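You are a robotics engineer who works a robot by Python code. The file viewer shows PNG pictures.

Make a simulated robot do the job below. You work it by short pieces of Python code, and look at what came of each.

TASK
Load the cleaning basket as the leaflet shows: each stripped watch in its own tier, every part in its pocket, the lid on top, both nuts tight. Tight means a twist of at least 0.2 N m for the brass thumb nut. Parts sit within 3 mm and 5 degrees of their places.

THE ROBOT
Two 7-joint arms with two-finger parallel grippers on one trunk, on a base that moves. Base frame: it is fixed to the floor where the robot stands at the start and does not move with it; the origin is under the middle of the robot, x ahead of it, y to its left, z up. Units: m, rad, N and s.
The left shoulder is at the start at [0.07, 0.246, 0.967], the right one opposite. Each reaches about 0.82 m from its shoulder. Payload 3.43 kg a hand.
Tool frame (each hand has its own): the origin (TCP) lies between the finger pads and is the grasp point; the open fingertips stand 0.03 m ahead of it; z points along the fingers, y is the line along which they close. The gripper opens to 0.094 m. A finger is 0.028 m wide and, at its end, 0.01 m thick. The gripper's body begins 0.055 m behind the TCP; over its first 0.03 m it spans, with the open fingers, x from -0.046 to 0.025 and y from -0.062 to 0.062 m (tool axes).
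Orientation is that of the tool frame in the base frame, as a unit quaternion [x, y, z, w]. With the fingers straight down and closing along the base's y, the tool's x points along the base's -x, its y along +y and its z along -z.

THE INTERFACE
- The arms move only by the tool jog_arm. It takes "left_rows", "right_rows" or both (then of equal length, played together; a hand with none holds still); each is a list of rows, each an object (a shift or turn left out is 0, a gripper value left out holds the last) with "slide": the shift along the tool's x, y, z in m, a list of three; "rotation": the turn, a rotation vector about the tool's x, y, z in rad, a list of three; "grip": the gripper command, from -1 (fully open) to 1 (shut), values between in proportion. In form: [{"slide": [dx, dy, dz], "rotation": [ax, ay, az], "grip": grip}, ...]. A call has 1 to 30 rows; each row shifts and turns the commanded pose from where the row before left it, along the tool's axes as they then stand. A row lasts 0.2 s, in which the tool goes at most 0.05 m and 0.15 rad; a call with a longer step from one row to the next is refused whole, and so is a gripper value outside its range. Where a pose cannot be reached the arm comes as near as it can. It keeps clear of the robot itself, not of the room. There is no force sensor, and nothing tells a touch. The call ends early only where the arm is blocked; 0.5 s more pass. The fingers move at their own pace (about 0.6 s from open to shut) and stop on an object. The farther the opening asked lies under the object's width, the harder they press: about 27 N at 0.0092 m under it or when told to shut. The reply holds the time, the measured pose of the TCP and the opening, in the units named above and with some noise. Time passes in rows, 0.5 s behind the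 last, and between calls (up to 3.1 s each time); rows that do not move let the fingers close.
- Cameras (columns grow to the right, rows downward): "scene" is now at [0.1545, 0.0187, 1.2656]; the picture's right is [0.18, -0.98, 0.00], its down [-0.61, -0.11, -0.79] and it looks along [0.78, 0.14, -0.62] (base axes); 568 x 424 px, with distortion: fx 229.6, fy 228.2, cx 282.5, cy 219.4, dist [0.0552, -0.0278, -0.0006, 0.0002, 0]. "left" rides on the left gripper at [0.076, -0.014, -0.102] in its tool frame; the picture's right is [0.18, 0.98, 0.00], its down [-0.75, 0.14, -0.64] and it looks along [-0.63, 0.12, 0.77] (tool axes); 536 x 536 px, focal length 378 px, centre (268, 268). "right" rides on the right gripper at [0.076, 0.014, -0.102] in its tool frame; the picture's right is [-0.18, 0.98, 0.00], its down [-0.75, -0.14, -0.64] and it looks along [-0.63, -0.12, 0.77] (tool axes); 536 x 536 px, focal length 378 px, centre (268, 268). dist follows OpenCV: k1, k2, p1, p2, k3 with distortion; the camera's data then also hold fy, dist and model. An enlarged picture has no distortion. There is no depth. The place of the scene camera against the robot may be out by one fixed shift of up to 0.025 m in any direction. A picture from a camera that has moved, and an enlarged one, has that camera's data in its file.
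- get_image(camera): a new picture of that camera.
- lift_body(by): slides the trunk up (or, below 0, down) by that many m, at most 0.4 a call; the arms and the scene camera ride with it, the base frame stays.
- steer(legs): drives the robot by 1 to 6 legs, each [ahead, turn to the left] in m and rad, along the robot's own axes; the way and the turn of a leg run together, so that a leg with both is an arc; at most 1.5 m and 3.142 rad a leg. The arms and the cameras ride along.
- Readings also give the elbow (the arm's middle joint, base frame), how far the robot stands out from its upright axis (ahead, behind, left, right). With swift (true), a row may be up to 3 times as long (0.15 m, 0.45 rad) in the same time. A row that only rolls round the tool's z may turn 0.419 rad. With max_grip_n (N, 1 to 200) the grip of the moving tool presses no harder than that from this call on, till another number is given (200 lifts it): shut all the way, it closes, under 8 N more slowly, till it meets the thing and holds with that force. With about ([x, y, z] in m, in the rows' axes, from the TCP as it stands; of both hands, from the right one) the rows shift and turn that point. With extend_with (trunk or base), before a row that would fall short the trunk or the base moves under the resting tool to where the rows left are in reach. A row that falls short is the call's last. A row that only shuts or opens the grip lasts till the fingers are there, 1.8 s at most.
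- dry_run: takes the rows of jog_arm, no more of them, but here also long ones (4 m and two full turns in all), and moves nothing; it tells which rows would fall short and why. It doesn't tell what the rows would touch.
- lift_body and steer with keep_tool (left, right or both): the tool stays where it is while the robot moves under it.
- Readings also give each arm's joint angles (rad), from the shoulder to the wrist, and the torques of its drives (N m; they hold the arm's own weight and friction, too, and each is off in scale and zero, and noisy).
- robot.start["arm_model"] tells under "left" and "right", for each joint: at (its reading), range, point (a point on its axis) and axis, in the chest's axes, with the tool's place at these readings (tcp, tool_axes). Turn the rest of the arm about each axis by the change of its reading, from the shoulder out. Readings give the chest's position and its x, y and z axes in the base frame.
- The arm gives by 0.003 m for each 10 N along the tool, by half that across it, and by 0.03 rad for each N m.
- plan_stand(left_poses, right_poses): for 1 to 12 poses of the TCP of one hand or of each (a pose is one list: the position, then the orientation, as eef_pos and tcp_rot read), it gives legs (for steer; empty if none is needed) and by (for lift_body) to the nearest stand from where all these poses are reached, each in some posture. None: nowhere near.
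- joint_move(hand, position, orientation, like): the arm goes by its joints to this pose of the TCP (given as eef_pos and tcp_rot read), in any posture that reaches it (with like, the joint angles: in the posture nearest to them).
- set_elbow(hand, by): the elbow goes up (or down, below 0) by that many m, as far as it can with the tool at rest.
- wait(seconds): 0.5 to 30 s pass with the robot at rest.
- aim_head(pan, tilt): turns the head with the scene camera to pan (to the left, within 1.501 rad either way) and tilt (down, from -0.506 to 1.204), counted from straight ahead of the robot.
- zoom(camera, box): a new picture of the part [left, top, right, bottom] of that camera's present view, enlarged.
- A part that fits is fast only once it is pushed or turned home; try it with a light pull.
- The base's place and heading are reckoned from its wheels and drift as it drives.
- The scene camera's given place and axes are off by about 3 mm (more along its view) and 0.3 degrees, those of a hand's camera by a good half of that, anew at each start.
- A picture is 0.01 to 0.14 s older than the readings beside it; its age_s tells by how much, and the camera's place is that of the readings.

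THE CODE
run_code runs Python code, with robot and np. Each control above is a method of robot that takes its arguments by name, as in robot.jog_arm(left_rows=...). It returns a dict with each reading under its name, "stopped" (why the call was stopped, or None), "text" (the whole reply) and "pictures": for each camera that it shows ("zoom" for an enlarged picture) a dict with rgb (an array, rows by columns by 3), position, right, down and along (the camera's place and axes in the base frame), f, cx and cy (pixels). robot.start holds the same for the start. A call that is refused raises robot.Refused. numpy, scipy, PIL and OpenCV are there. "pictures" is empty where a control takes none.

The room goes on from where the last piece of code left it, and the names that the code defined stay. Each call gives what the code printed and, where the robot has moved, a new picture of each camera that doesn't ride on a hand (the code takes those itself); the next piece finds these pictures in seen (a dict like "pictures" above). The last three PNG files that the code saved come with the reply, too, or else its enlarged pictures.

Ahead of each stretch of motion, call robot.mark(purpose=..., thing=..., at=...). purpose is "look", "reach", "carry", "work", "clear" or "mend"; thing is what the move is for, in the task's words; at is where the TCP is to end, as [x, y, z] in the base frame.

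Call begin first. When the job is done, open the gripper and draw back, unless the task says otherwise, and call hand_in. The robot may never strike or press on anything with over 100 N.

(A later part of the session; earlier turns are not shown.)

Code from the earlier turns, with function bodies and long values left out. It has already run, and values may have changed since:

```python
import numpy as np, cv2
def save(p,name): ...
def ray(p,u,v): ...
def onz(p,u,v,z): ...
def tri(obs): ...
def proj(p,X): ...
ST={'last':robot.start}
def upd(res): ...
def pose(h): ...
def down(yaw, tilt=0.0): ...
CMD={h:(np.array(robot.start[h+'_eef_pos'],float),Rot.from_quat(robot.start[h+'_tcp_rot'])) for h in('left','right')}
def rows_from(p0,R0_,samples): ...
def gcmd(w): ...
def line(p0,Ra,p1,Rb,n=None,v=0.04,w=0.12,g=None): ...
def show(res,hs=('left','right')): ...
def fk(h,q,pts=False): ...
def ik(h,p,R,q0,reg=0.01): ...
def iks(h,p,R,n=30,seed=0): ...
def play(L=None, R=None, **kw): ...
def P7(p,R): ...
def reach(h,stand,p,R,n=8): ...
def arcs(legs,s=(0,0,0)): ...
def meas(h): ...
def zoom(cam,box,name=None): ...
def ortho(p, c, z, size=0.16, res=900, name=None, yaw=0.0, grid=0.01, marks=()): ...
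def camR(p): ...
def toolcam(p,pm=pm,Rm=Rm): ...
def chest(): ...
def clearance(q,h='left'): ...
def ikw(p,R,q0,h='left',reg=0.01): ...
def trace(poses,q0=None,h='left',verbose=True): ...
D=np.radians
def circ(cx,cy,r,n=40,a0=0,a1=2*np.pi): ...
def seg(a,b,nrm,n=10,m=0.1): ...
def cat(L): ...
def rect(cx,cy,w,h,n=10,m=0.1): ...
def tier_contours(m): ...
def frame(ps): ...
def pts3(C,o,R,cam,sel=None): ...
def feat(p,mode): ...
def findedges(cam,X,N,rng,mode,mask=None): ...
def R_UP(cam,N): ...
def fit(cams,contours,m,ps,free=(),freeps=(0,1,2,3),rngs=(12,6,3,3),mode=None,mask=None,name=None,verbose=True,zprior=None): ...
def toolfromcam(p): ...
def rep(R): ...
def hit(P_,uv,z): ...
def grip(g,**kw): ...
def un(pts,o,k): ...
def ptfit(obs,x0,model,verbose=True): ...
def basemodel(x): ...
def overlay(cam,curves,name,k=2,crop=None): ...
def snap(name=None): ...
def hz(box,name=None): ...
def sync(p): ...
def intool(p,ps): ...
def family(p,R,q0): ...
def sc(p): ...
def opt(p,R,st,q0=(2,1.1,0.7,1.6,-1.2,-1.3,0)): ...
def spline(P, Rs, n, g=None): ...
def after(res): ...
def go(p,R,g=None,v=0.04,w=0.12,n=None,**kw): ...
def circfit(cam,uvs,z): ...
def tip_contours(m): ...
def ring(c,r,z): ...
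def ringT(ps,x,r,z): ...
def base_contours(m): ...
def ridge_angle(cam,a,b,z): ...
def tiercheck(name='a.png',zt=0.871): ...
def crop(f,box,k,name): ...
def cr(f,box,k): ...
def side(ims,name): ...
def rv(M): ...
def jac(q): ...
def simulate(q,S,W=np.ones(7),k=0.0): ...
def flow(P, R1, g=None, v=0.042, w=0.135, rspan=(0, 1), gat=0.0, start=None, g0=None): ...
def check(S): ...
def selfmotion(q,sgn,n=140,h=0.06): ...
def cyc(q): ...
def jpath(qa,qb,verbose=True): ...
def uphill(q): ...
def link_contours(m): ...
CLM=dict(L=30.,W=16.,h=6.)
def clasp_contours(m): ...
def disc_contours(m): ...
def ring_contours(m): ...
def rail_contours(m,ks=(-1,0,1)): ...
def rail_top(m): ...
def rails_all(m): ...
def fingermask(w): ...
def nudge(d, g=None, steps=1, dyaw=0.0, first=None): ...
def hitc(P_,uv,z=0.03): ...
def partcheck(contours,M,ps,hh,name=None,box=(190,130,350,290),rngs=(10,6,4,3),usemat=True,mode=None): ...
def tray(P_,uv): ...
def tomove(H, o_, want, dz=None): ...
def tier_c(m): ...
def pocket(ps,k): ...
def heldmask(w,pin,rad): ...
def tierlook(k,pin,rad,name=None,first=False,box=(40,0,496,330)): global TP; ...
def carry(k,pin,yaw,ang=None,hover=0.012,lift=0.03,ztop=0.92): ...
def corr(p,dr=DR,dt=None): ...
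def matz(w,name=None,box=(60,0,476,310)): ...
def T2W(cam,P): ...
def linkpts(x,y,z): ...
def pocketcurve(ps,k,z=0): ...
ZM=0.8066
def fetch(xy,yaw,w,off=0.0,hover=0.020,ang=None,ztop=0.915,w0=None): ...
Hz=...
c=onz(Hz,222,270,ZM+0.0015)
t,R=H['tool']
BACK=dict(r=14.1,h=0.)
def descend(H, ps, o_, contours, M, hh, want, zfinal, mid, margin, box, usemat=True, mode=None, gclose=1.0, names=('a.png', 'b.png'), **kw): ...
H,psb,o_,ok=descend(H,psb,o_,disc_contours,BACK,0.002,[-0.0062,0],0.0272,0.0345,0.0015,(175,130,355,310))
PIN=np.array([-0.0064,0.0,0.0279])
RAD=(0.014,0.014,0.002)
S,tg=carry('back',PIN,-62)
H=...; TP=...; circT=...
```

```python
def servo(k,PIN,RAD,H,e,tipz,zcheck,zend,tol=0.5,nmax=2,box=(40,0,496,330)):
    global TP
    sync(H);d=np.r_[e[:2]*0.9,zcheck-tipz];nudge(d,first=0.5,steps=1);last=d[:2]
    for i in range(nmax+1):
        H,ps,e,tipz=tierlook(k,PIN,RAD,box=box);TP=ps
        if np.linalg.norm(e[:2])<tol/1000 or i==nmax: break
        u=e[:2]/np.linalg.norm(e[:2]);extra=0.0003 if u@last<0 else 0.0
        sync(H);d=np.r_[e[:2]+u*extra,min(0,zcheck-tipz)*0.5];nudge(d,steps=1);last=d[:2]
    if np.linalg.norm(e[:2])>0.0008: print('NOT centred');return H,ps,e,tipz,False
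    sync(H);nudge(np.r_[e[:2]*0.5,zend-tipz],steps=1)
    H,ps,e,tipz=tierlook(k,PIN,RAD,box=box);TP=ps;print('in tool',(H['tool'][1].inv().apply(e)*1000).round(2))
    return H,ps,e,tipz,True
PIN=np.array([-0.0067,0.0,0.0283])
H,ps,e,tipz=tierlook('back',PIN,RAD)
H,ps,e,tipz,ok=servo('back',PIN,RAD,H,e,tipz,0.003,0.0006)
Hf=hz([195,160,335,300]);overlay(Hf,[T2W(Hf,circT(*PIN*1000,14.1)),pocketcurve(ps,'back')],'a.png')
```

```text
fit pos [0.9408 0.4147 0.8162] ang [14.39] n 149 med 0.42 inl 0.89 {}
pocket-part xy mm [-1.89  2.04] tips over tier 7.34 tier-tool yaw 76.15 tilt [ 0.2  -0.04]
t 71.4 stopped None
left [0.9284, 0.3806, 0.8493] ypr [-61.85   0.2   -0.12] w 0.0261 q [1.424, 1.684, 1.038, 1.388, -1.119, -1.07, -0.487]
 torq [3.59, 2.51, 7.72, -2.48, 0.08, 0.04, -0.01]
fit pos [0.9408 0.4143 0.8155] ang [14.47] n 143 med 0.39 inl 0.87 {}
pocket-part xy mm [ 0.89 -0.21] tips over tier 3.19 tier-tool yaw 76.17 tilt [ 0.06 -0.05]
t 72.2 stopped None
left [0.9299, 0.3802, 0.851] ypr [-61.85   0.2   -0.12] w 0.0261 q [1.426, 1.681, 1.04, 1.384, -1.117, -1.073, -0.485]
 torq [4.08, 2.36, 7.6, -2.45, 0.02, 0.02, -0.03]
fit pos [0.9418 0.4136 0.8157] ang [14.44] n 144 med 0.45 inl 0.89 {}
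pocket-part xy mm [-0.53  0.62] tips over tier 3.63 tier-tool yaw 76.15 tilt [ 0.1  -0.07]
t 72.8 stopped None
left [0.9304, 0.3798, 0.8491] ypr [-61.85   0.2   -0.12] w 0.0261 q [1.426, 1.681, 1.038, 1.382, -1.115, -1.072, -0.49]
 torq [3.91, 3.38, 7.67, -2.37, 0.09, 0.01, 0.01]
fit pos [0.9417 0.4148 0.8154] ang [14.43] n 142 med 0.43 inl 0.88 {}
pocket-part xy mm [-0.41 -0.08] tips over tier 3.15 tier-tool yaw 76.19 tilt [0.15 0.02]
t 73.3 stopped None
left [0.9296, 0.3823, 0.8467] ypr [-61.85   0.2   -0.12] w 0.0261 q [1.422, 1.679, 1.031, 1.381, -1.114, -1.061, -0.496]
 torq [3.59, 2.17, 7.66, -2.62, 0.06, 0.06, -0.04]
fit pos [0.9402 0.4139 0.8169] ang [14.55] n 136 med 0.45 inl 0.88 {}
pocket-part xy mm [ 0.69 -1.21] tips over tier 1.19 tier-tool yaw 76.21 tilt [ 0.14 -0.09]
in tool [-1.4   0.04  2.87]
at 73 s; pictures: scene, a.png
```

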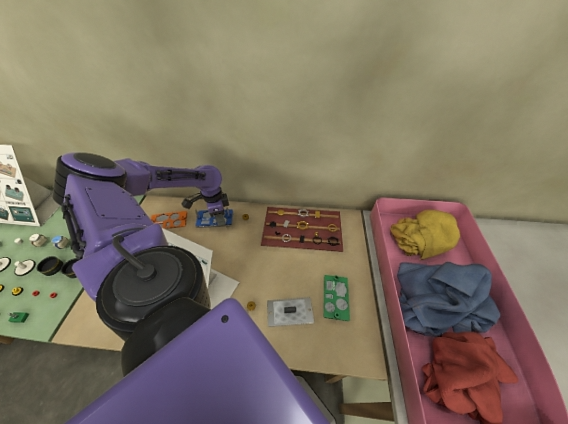

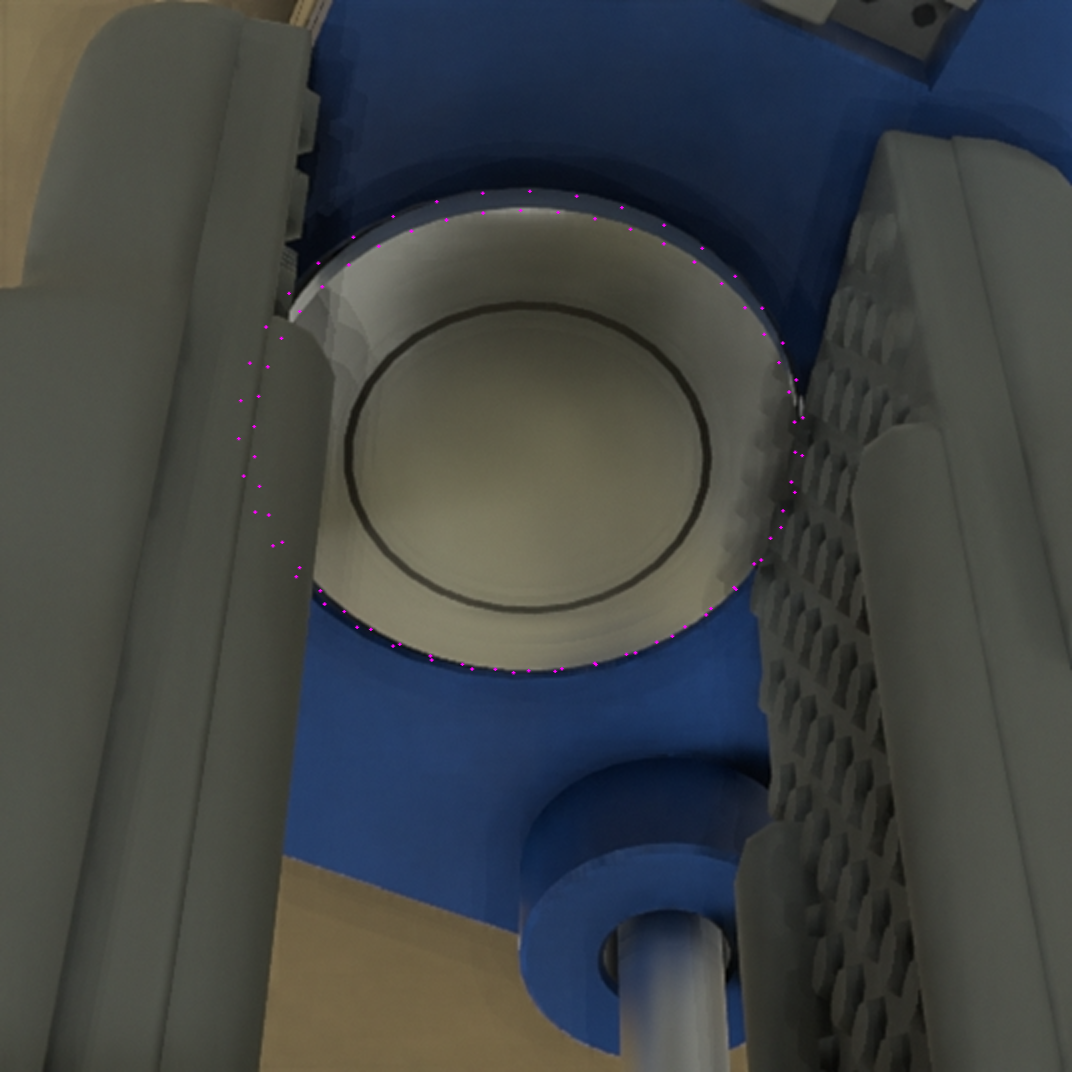

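```python
for i in range(3):
    sync(H);nudge(np.r_[e[:2]*0.75,0],steps=1)
    H,ps,e,tipz=tierlook('back',PIN,RAD);TP=ps;print('in tool',(H['tool'][1].inv().apply(e)*1000).round(2))
    if np.linalg.norm(e[:2])<0.0007: break
Hf=hz([195,160,335,300]);overlay(Hf,[T2W(Hf,circT(*PIN*1000,14.1)),pocketcurve(ps,'back')],'a.png')
if np.linalg.norm(e[:2])<0.0007 and tipz<0.0022:
    robot.mark(purpose='clear',thing='silver case back',at=[float(x) for x in H['tool'][0]])
    grip(gcmd(0.033))
    Hf=hz([195,160,335,300],'b.png')
```

```text
t 73.8 stopped None
left [0.9288, 0.3797, 0.8467] ypr [-61.85   0.2   -0.12] w 0.0261 q [1.422, 1.677, 1.031, 1.381, -1.115, -1.061, -0.494]
 torq [4.08, 2.4, 7.67, -2.59, 0.01, -0.01, 0.03]
fit pos [0.9421 0.4134 0.815 ] ang [14.48] n 138 med 0.45 inl 0.86 {}
pocket-part xy mm [ 0.57 -0.56] tips over tier 0.80 tier-tool yaw 76.26 tilt [ 0.19 -0.02]
in tool [-0.78  0.24  2.47]
t 74.3 stopped None
left [0.9288, 0.3816, 0.8472] ypr [-61.85   0.2   -0.12] w 0.0261 q [1.422, 1.676, 1.031, 1.379, -1.115, -1.059, -0.492]
 torq [4.11, 2.21, 7.94, -2.15, 0.02, -0.02, 0.01]
fit pos [0.942  0.4134 0.8165] ang [14.56] n 140 med 0.41 inl 0.84 {}
pocket-part xy mm [0.23 0.25] tips over tier 0.63 tier-tool yaw 76.22 tilt [0.17 0.02]
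in tool [0.1  0.32 2.31]
t 74.8 stopped None
left [0.9288, 0.3815, 0.8472] ypr [-62.26   0.35  -0.08] w 0.0332 q [1.422, 1.674, 1.03, 1.379, -1.115, -1.059, -0.501]
at 75 s; pictures: scene, a.png, b.png
```

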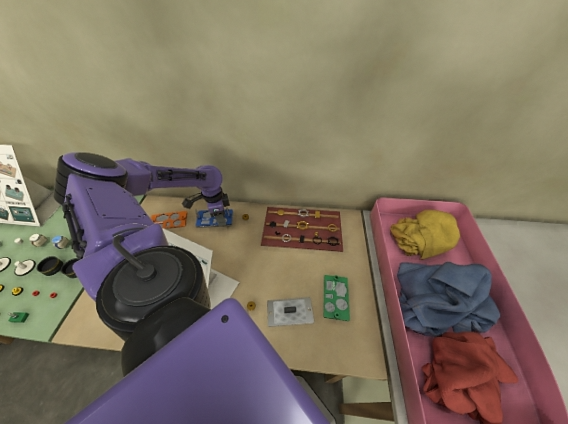

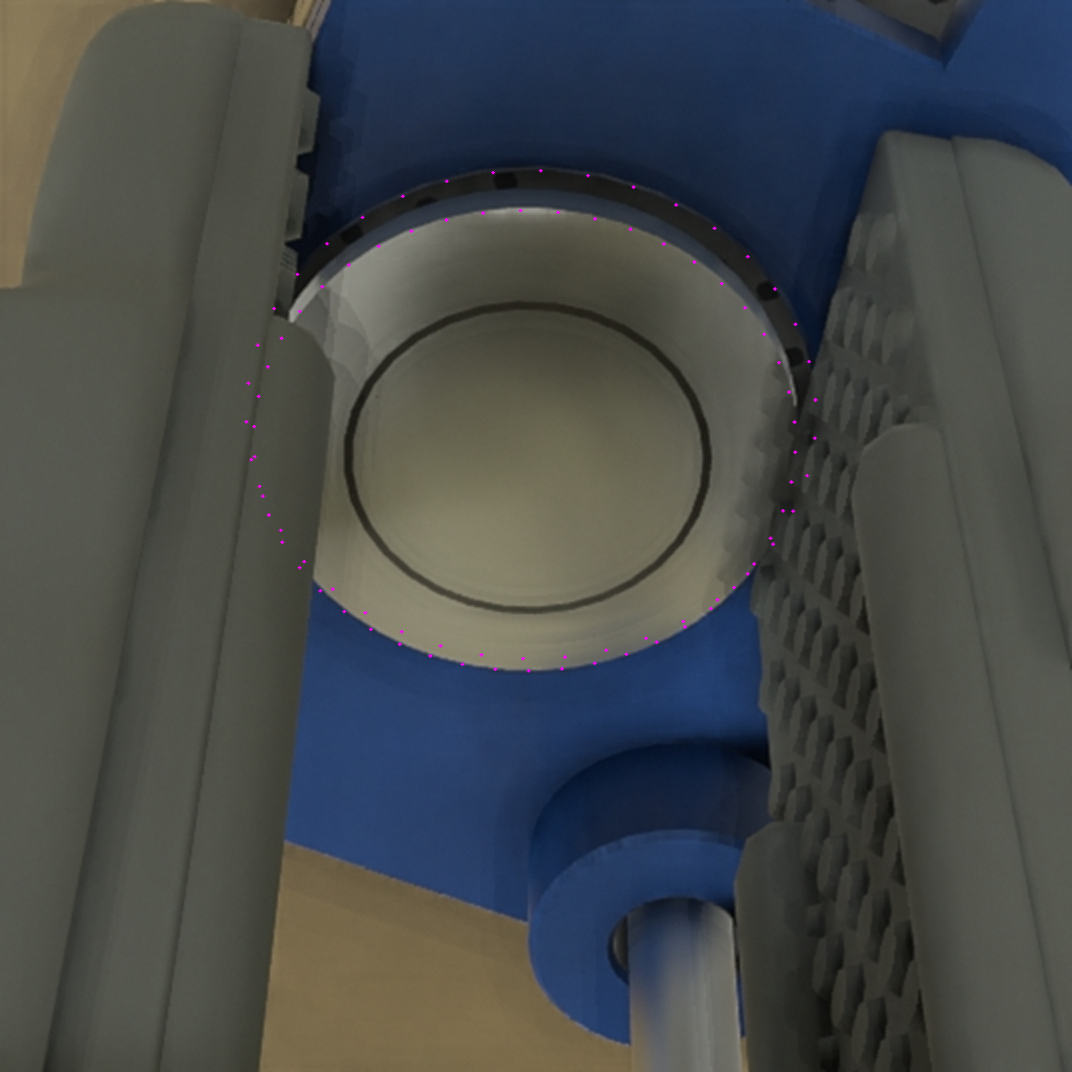

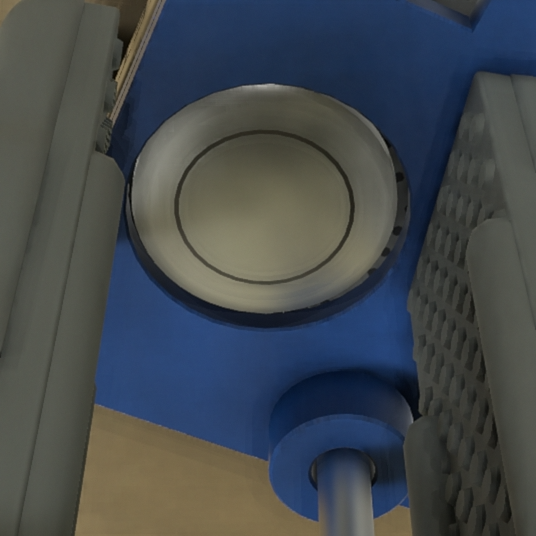

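```python
FILLED=['link','back']
BEZ=dict(r=17.,ri=13.5,h=4.)
sync(Hf);S,tg=fetch([0.8995,0.114],-84,0.043,hover=0.024)
if check(S):
    robot.mark(purpose='reach',thing='silver bezel',at=[float(tg[0]),float(tg[1]),0.8435])
    after(play(S))
    H=snap('a.png');w=ST['last']['left_width'];zm,_=matz(w,'c.png');Hz=hz([180,100,360,280],'b.png')
```

```text
sim q [ 1.397  1.308  1.187  1.686 -1.36  -1.21  -0.052] min clear 0.113 elbow [0.739 0.352 1.226] rows 11
every row is in reach
t 77.5 stopped None
left [0.9013, 0.1137, 0.8625] ypr [-84.    -0.39  -0.26] w 0.0435 q [1.375, 1.316, 1.223, 1.686, -1.353, -1.223, -0.059]
 torq [8.8, 2.47, 8.73, 0.26, -0.04, 0.07, -0.02] elbow [0.7384, 0.3529, 1.2255] leaflet clear [0.21 0.16 0.15 0.16 0.27 0.25]
fit pos [0.9641 0.069  0.8133] ang [5.79] n 196 med 0.33 inl 0.95 {}
at 78 s; pictures: scene, a.png, c.png, b.png
```

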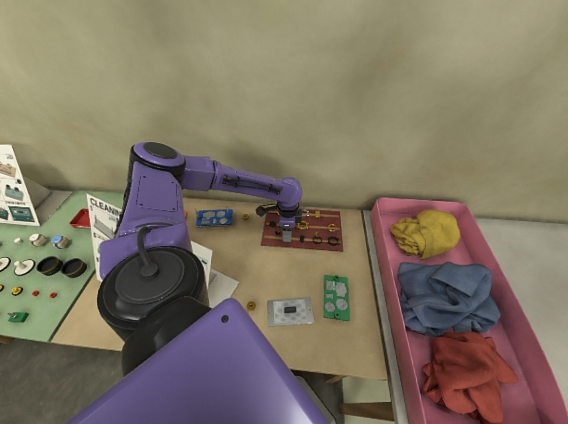

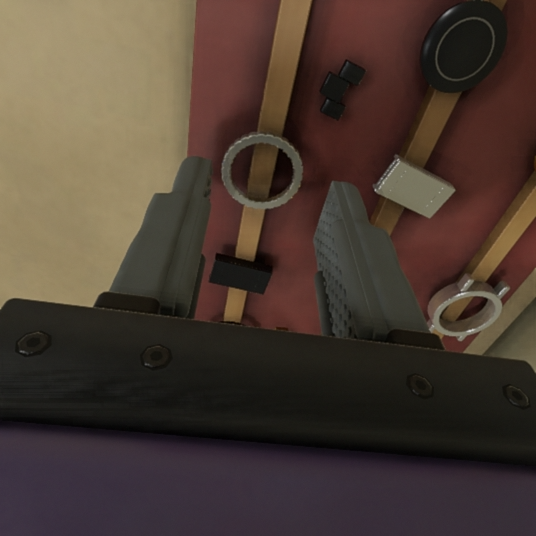

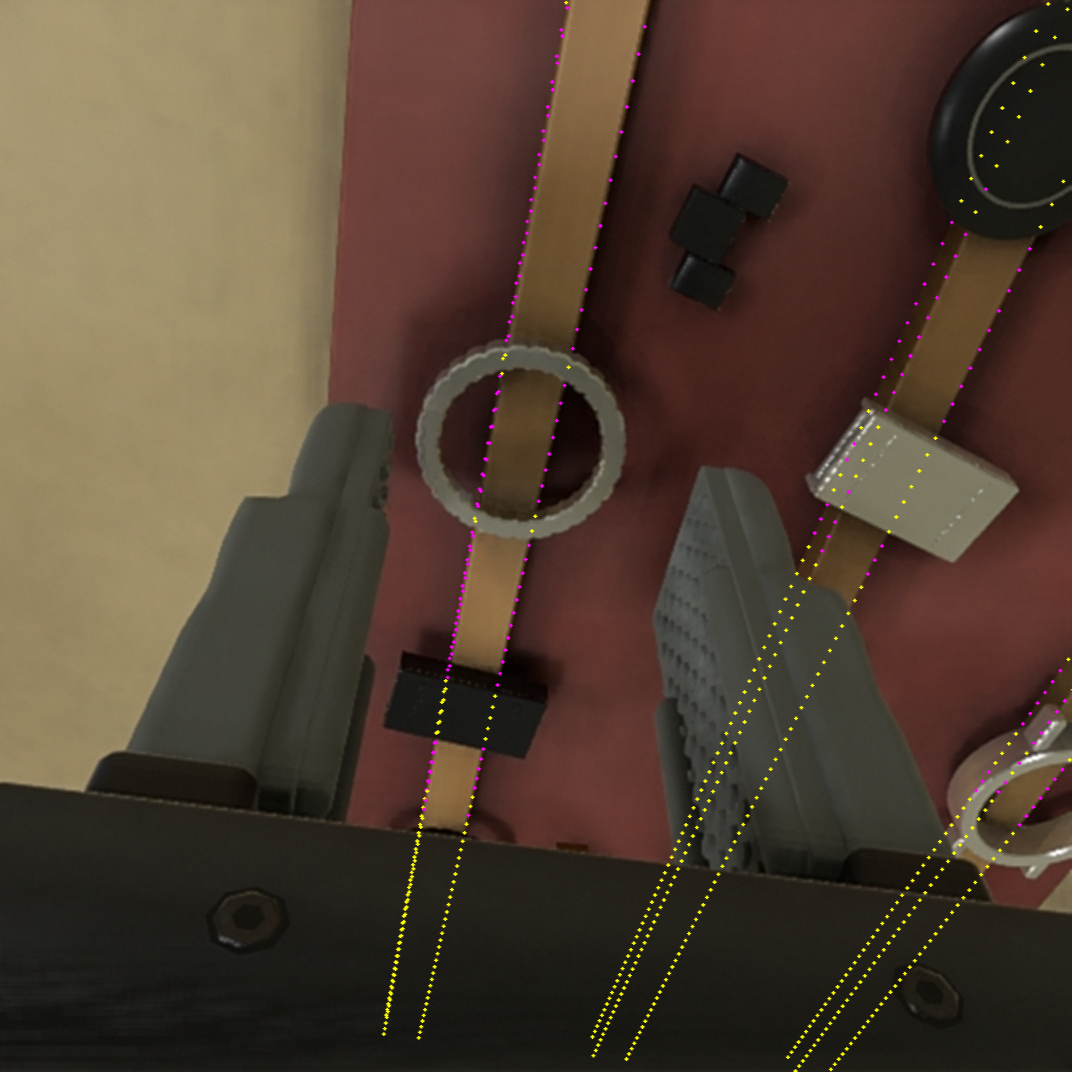

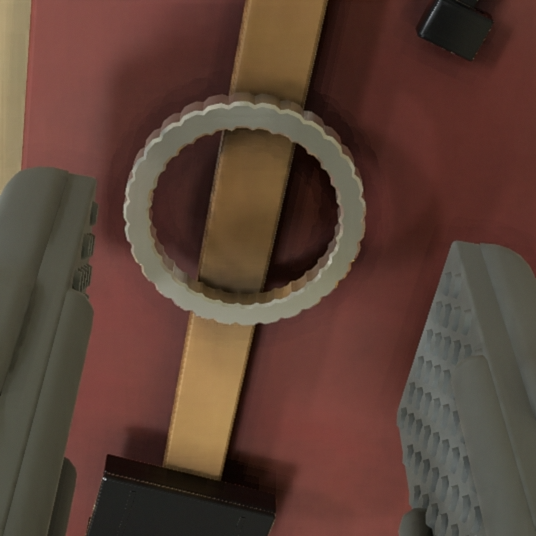

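```python
BEZ=dict(r=16.8,ri=13.2,h=0.)
c=onz(Hz,245,212,zm+0.010)
psz,m=fit([Hz],ring_contours,BEZ,np.r_[c,0],free=['r','ri'],freeps=(0,1),rngs=(10,6,4,3),mode='log',name='c.png')
BEZ.update(r=m['r'],ri=m['ri'])
H,psz,o_=partcheck(ring_contours,BEZ,psz,0.010,None,box=(180,100,360,280),mode='log',rngs=(4,3))
H,psz,o_,ok=descend(H,psz,o_,ring_contours,BEZ,0.010,[0,0],0.0265,None,0.003,(175,130,355,310),mode='log')
```

```text
fit pos [0.8968 0.1177 0.8173] ang [0.] n 80 med 0.92 inl 0.54 {'r': np.float64(17.2), 'ri': np.float64(12.89)}
fit pos [0.9641 0.069  0.8132] ang [5.77] n 196 med 0.32 inl 0.95 {}
fit pos [0.8968 0.1177 0.8172] ang [-0.] n 81 med 1.03 inl 0.49 {}
in tool mm [ 4.24 -2.63 46.26] rel yaw 83.90 tool [0.9    0.1141 0.8635] [-83.9   -0.38  -0.15]
t 78.6 stopped None
left [0.8993, 0.1179, 0.8448] ypr [-84.   -0.4  -0.1] w 0.0435 q [1.347, 1.299, 1.199, 1.66, -1.377, -1.161, -0.082]
 torq [8.55, 2.13, 8.54, 0.14, 0.0, 0.03, 0.0]
fit pos [0.9654 0.069  0.8122] ang [5.69] n 157 med 0.32 inl 0.92 {}
fit pos [0.8982 0.1177 0.8162] ang [0.04] n 75 med 0.92 inl 0.55 {}
in tool mm [-0.49 -1.08 27.66] rel yaw 83.96 tool [0.8992 0.1185 0.8439] [-83.92  -0.37  -0.15]
t 79.6 stopped None
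left [0.8994, 0.118, 0.8445] ypr [-83.92  -0.4   -0.1 ] w 0.033 q [1.347, 1.299, 1.199, 1.656, -1.377, -1.159, -0.082]
fit pos [0.9654 0.069  0.8122] ang [5.7] n 162 med 0.32 inl 0.92 {}
fit pos [0.8993 0.1177 0.8162] ang [0.05] n 57 med 1.00 inl 0.49 {}
in tool mm [-0.75 -0.07 27.27] rel yaw 83.97 tool [0.8994 0.1186 0.8435] [-83.92  -0.38  -0.14]
at 80 s; pictures: scene, c.png, a.png, b.png
```

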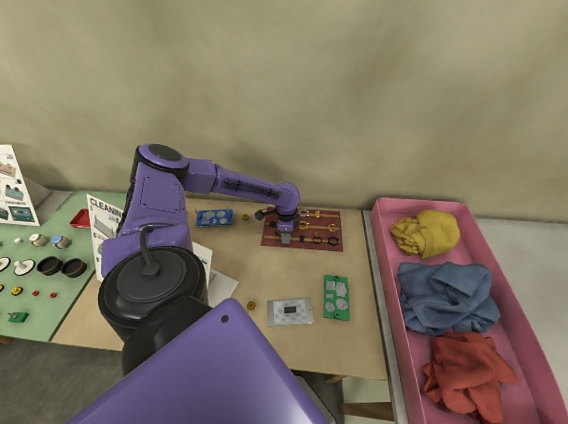

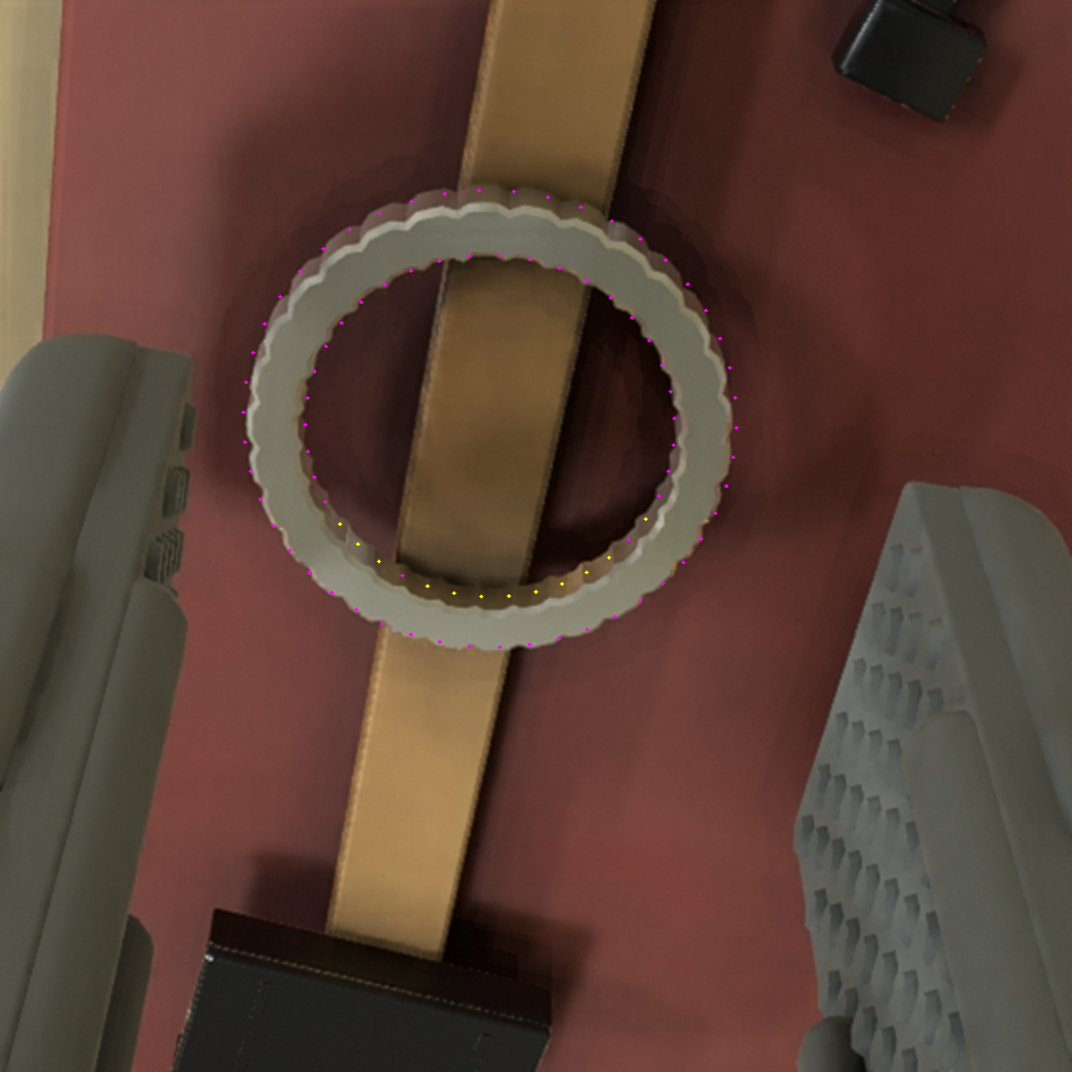

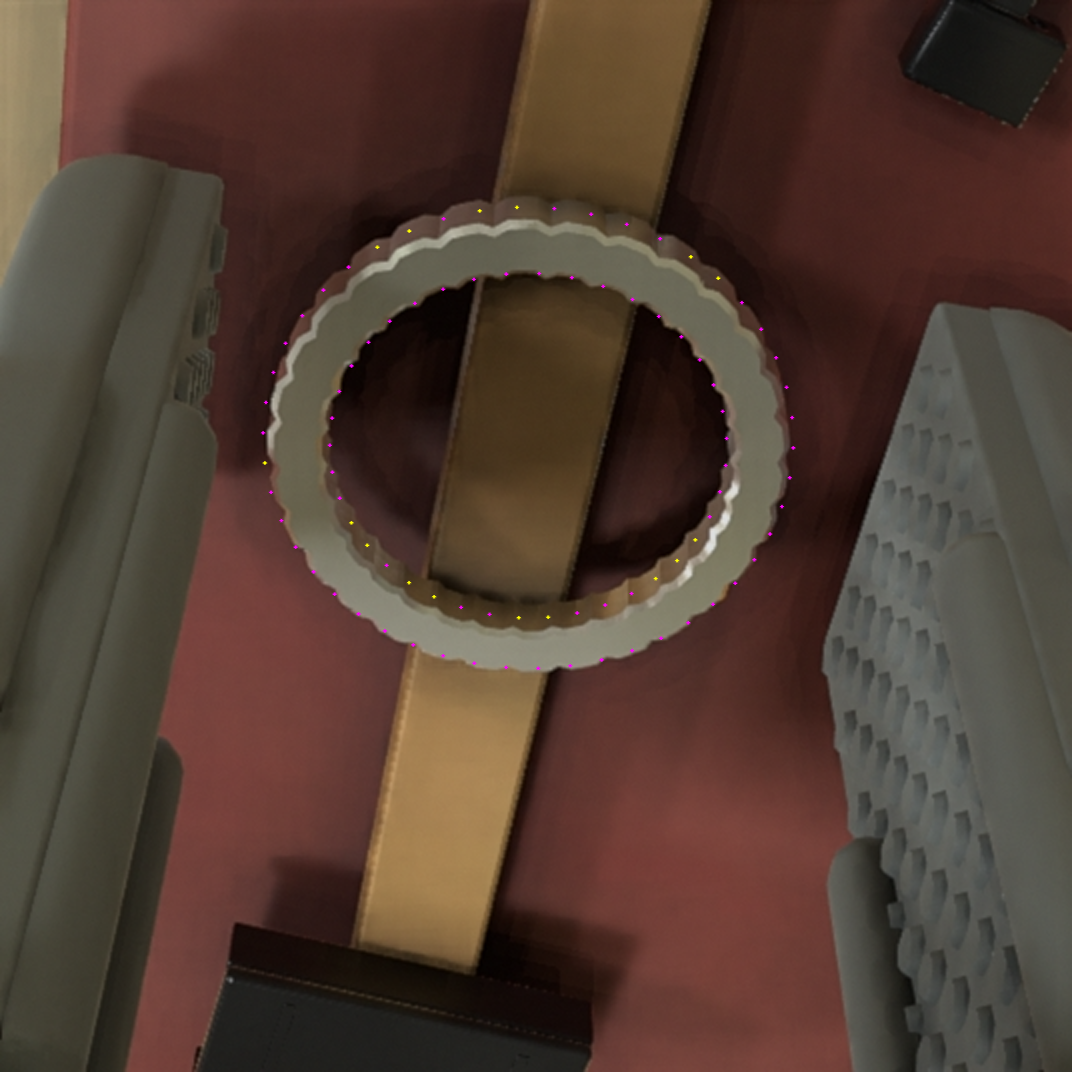

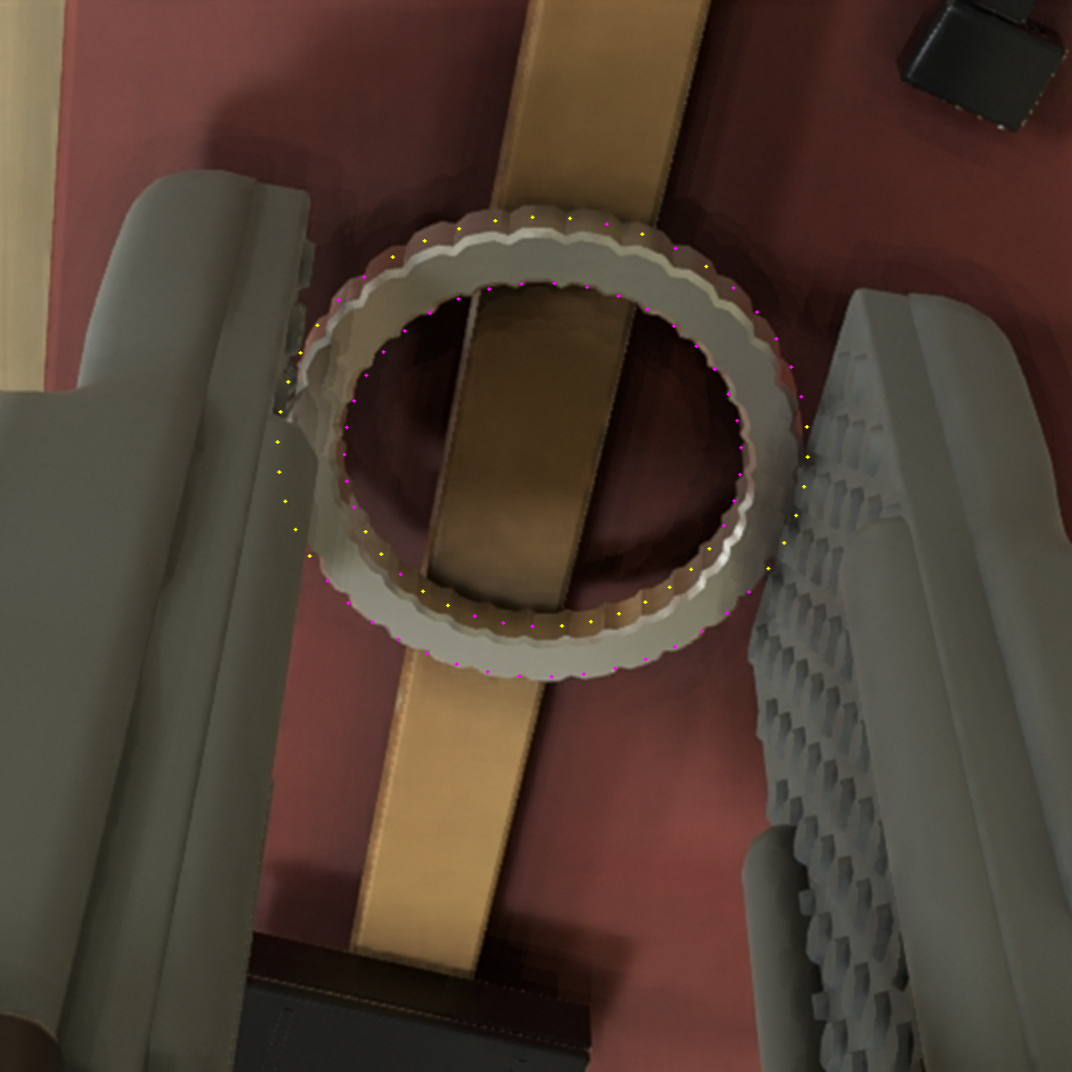

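```python
Hz=hz((175,130,355,310))
psz,m=fit([Hz],ring_contours,dict(r=16.85,ri=13.25,h=4.),psz+np.r_[H['tool'][1].apply([-0.0005,0,0]),0],free=['r','ri','h'],freeps=(0,1),rngs=(4,3,3),mode='log',mask=fingermask(0.033))
BEZ=m;PIN=intool(Hz,psz)[0];print(PIN);RAD=(0.017,0.017,0.004)
def inhand(contours,M,PIN,relyaw=0.0,name='b.png',box=(175,130,355,310),mode='log',rngs=(5,3,3),freeps=(0,1)):
    Hz=hz(box);t,R=Hz['tool'];ps=np.r_[t+R.apply(PIN),D(rep(R)[0]+relyaw)]
    ps,_=fit([Hz],contours,M,ps,freeps=freeps,rngs=rngs,mode=mode,mask=fingermask(ST['last']['left_width']),name=name);o_=intool(Hz,ps)[0]
    print('in hand',(o_*1000).round(2),'rel yaw %.2f'%(np.degrees(ps[3])-rep(R)[0]));return o_,np.degrees(ps[3])-rep(R)[0]
sync(H);S,tg=carry('bezel',PIN,-75.7,hover=0.014)
if check(S):
    robot.mark(purpose='carry',thing='silver bezel',at=[float(tg[0]),float(tg[1]),0.8475])
    after(play(S))
    H,ps,e,tipz=tierlook('bezel',PIN,RAD,'a.png');TP=ps
    inhand(ring_contours,BEZ,PIN)
```

```text
fit pos [0.8994 0.1172 0.8162] ang [0.05] n 79 med 0.52 inl 0.66 {'r': np.float64(17.03), 'ri': np.float64(13.24), 'h': np.float64(2.79)}
[-0.0012  0.      0.0273]
sim q [ 1.393  1.601  1.081  1.204 -0.985 -1.122 -0.844] min clear 0.127 elbow [0.684 0.417 1.236] rows 11
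every row is in reach
t 83.1 stopped None
left [0.9615, 0.398, 0.8608] ypr [-75.62   0.18  -0.14] w 0.033 q [1.431, 1.604, 1.031, 1.21, -0.991, -1.108, -0.845]
 torq [5.2, 3.57, 7.48, -3.06, -0.03, 0.04, 0.05] elbow [0.6831, 0.4194, 1.24] leaflet clear [0.23 0.18 0.13 0.13 0.24 0.23]
fit pos [0.9416 0.414  0.815 ] ang [14.46] n 132 med 0.21 inl 1.00 {}
pocket-part xy mm [2.89 0.35] tips over tier 14.37 tier-tool yaw 90.16 tilt [-0.06  0.13]
fit pos [0.9598 0.3965 0.8321] ang [-75.7] n 76 med 0.72 inl 0.62 {}
in hand [-1.13  0.11 27.27] rel yaw 0.00
at 83 s; pictures: scene, a.png, b.png
```

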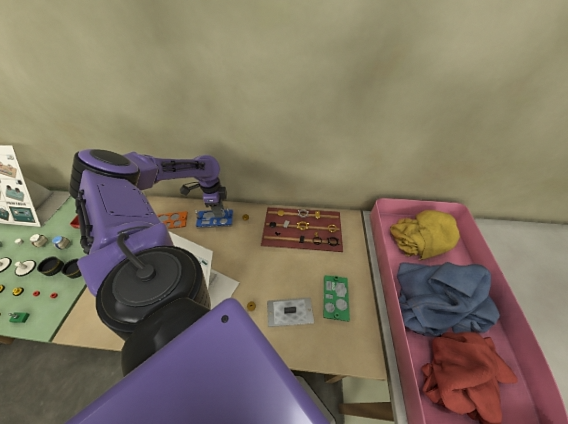

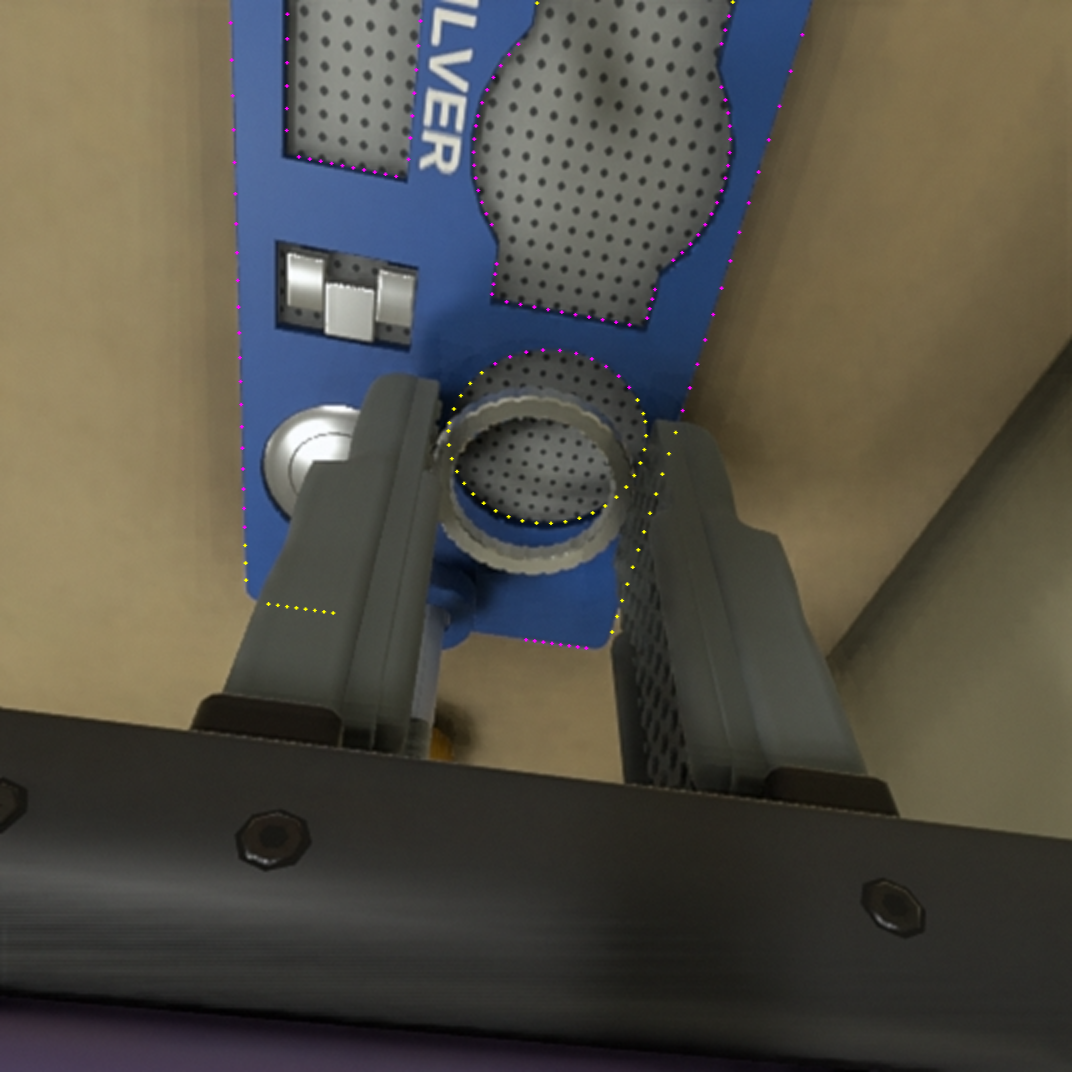

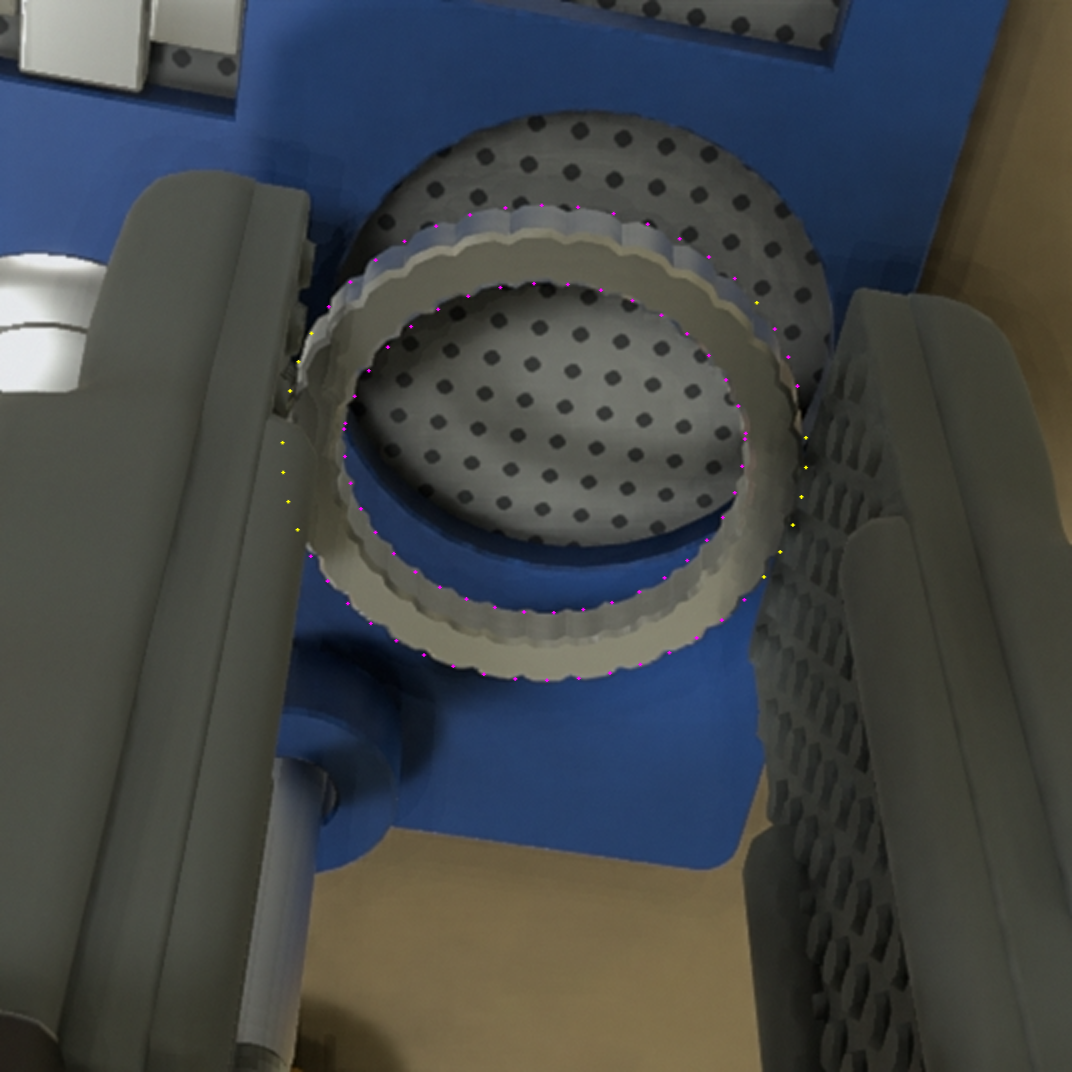

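```python
def servo(k,PIN,RAD,H,e,tipz,zend,tol=0.68,nmax=3,box=(40,0,496,330),square=False,dyaw=0.0,zlo=None):
    global TP
    err=lambda H,e:(np.abs(H['tool'][1].inv().apply(e)[:2]).max() if square else np.linalg.norm(e[:2]))*1000
    sync(H);nudge(np.r_[e[:2]*0.95,zend-tipz],first=0.5,steps=1,dyaw=dyaw)
    for i in range(nmax+1):
        H,ps,e,tipz=tierlook(k,PIN,RAD,box=box);TP=ps
        if (err(H,e)<tol and tipz<zend+0.0013) or i==nmax: break
        sync(H);nudge(np.r_[e[:2]*0.8,(zend-tipz)*0.7],steps=1)
    print('in tool',(H['tool'][1].inv().apply(e)*1000).round(2))
    return H,ps,e,tipz,(err(H,e)<tol and tipz<zend+0.0013)
def release(thing,w,name='b.png',box=(175,130,355,310)):
    robot.mark(purpose='clear',thing=thing,at=[float(x) for x in CMD['left'][0]])
    grip(gcmd(w));return hz(box,name)
BEZ=dict(r=17.0,ri=13.25,h=2.9)
PIN,_=inhand(ring_contours,BEZ,np.array([-0.0017,0.0001,0.0284]),name=None)
H,ps,e,tipz=tierlook('bezel',PIN,RAD)
H,ps,e,tipz,ok=servo('bezel',PIN,RAD,H,e,tipz,0.0021)
Hf=hz((175,130,355,310));overlay(Hf,[pocketcurve(ps,'bezel')],'a.png')
if ok: Hf=release('silver bezel',0.040)
```

```text
fit pos [0.9602 0.3958 0.831 ] ang [-75.7] n 74 med 0.94 inl 0.54 {}
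in hand [-1.86  0.28 28.4 ] rel yaw 0.00
fit pos [0.9416 0.414  0.815 ] ang [14.45] n 132 med 0.20 inl 0.99 {}
pocket-part xy mm [2.46 0.92] tips over tier 14.38 tier-tool yaw 90.15 tilt [-0.06  0.13]
t 84.0 stopped None
left [0.9629, 0.3984, 0.8488] ypr [-75.62   0.18  -0.14] w 0.033 q [1.408, 1.559, 1.0, 1.159, -0.942, -1.065, -0.892]
 torq [5.2, 2.92, 6.61, -4.11, 0.07, -0.04, -0.02]
fit pos [0.9422 0.415  0.8154] ang [14.56] n 126 med 0.20 inl 0.96 {}
pocket-part xy mm [-0.28 -0.16] tips over tier 2.59 tier-tool yaw 90.21 tilt [0.1  0.19]
in tool [-0.09 -0.32  4.19]
t 84.6 stopped None
left [0.9631, 0.3985, 0.8486] ypr [-75.62   0.18  -0.14] w 0.0396 q [1.408, 1.559, 1.0, 1.157, -0.941, -1.063, -0.892]
at 85 s; pictures: scene, a.png, b.png
```

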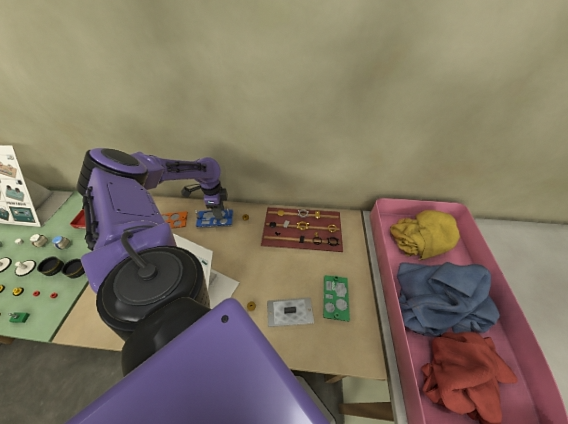

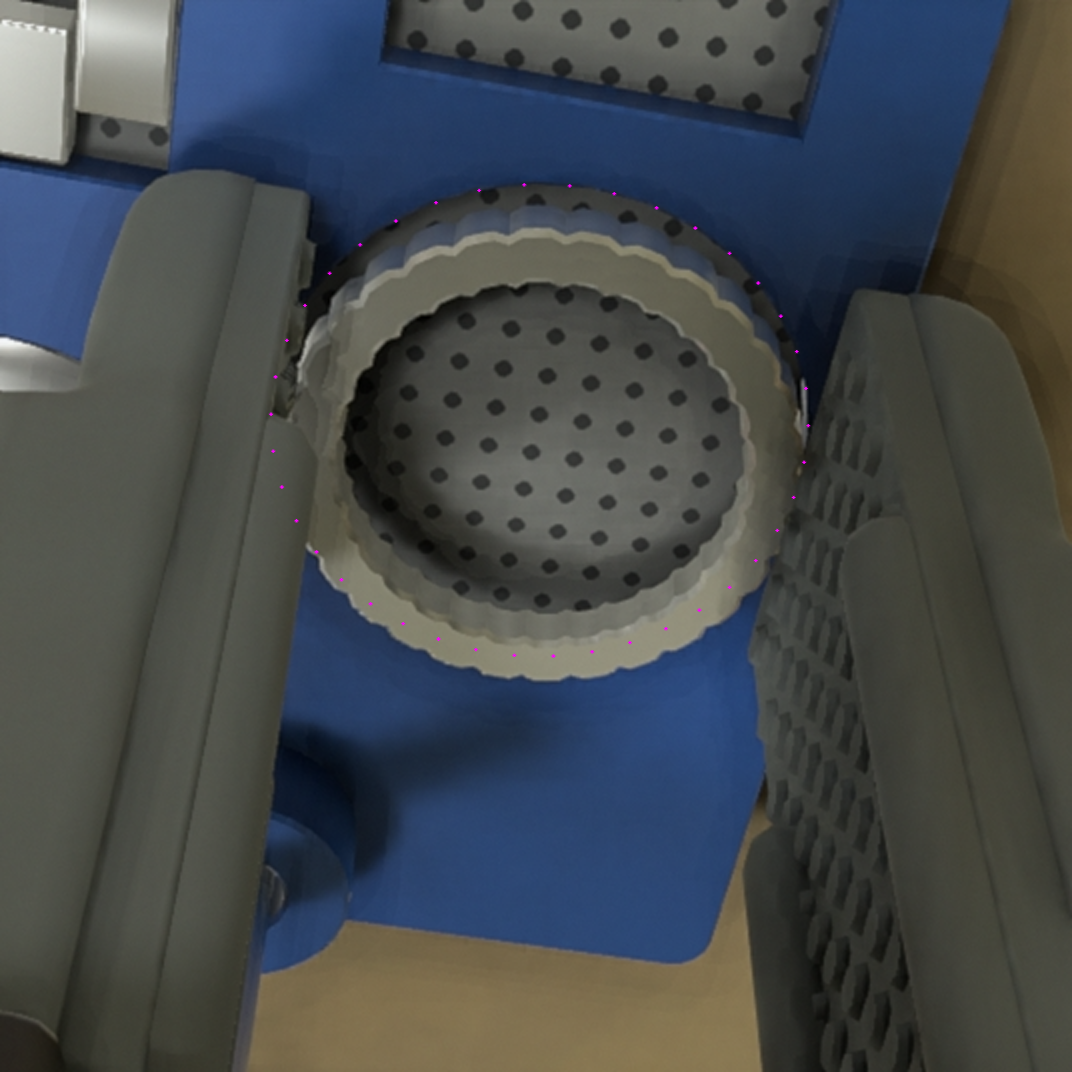

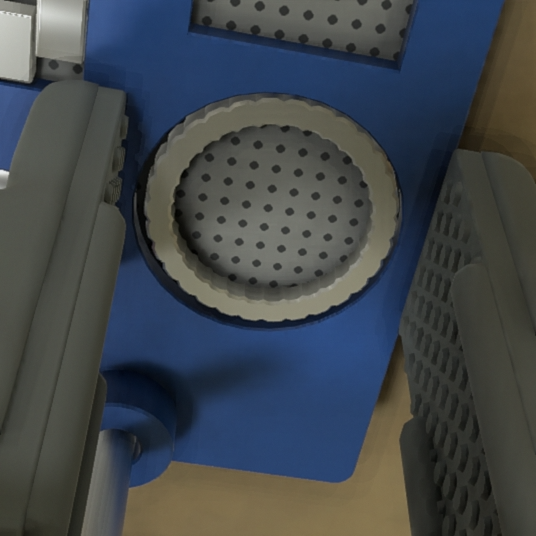

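```python
FILLED=['link','back','bezel']
sync(Hf);S,tg=fetch([0.9615,0.129],-8.7,0.026,hover=0.025)
if check(S):
    robot.mark(purpose='reach',thing='silver clasp',at=[float(tg[0]),float(tg[1]),0.8445])
    after(play(S))
    H=snap('a.png');w=ST['last']['left_width'];zm,_=matz(w);Hz=hz([180,100,360,280],'b.png')
    psc,m=fit([Hz],clasp_contours,CLM,np.r_[0.9615,0.129,zm+0.012,D(81.3)],freeps=(0,1,3),rngs=(24,16,10,6),mask=fingermask(w))
    psc,m=fit([Hz],clasp_contours,CLM,psc,free=['L','W'],freeps=(0,1,3),rngs=(6,4,3),mask=fingermask(w),name='c.png')
```

```text
sim q [ 1.424  1.209  1.157  1.411 -1.204 -1.197  1.038] min clear 0.129 elbow [0.753 0.326 1.226] rows 13
every row is in reach
t 88.5 stopped None
left [0.9623, 0.1281, 0.8647] ypr [-8.72  0.09 -0.35] w 0.0257 q [1.361, 1.223, 1.248, 1.417, -1.22, -1.227, 1.049]
 torq [10.32, 2.49, 8.94, -1.08, 0.07, 0.01, -0.01] elbow [0.7526, 0.3293, 1.2199] leaflet clear [0.21 0.16 0.16 0.18 0.31 0.26]
fit pos [0.9656 0.069  0.8122] ang [5.77] n 217 med 0.31 inl 0.91 {}
fit pos [0.9637 0.1281 0.8182] ang [80.81] n 59 med 0.73 inl 0.68 {}
fit pos [0.9634 0.1282 0.8182] ang [80.61] n 61 med 0.12 inl 1.00 {'L': np.float64(29.35), 'W': np.float64(16.26)}
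at 89 s; pictures: scene, a.png, b.png, c.png
```

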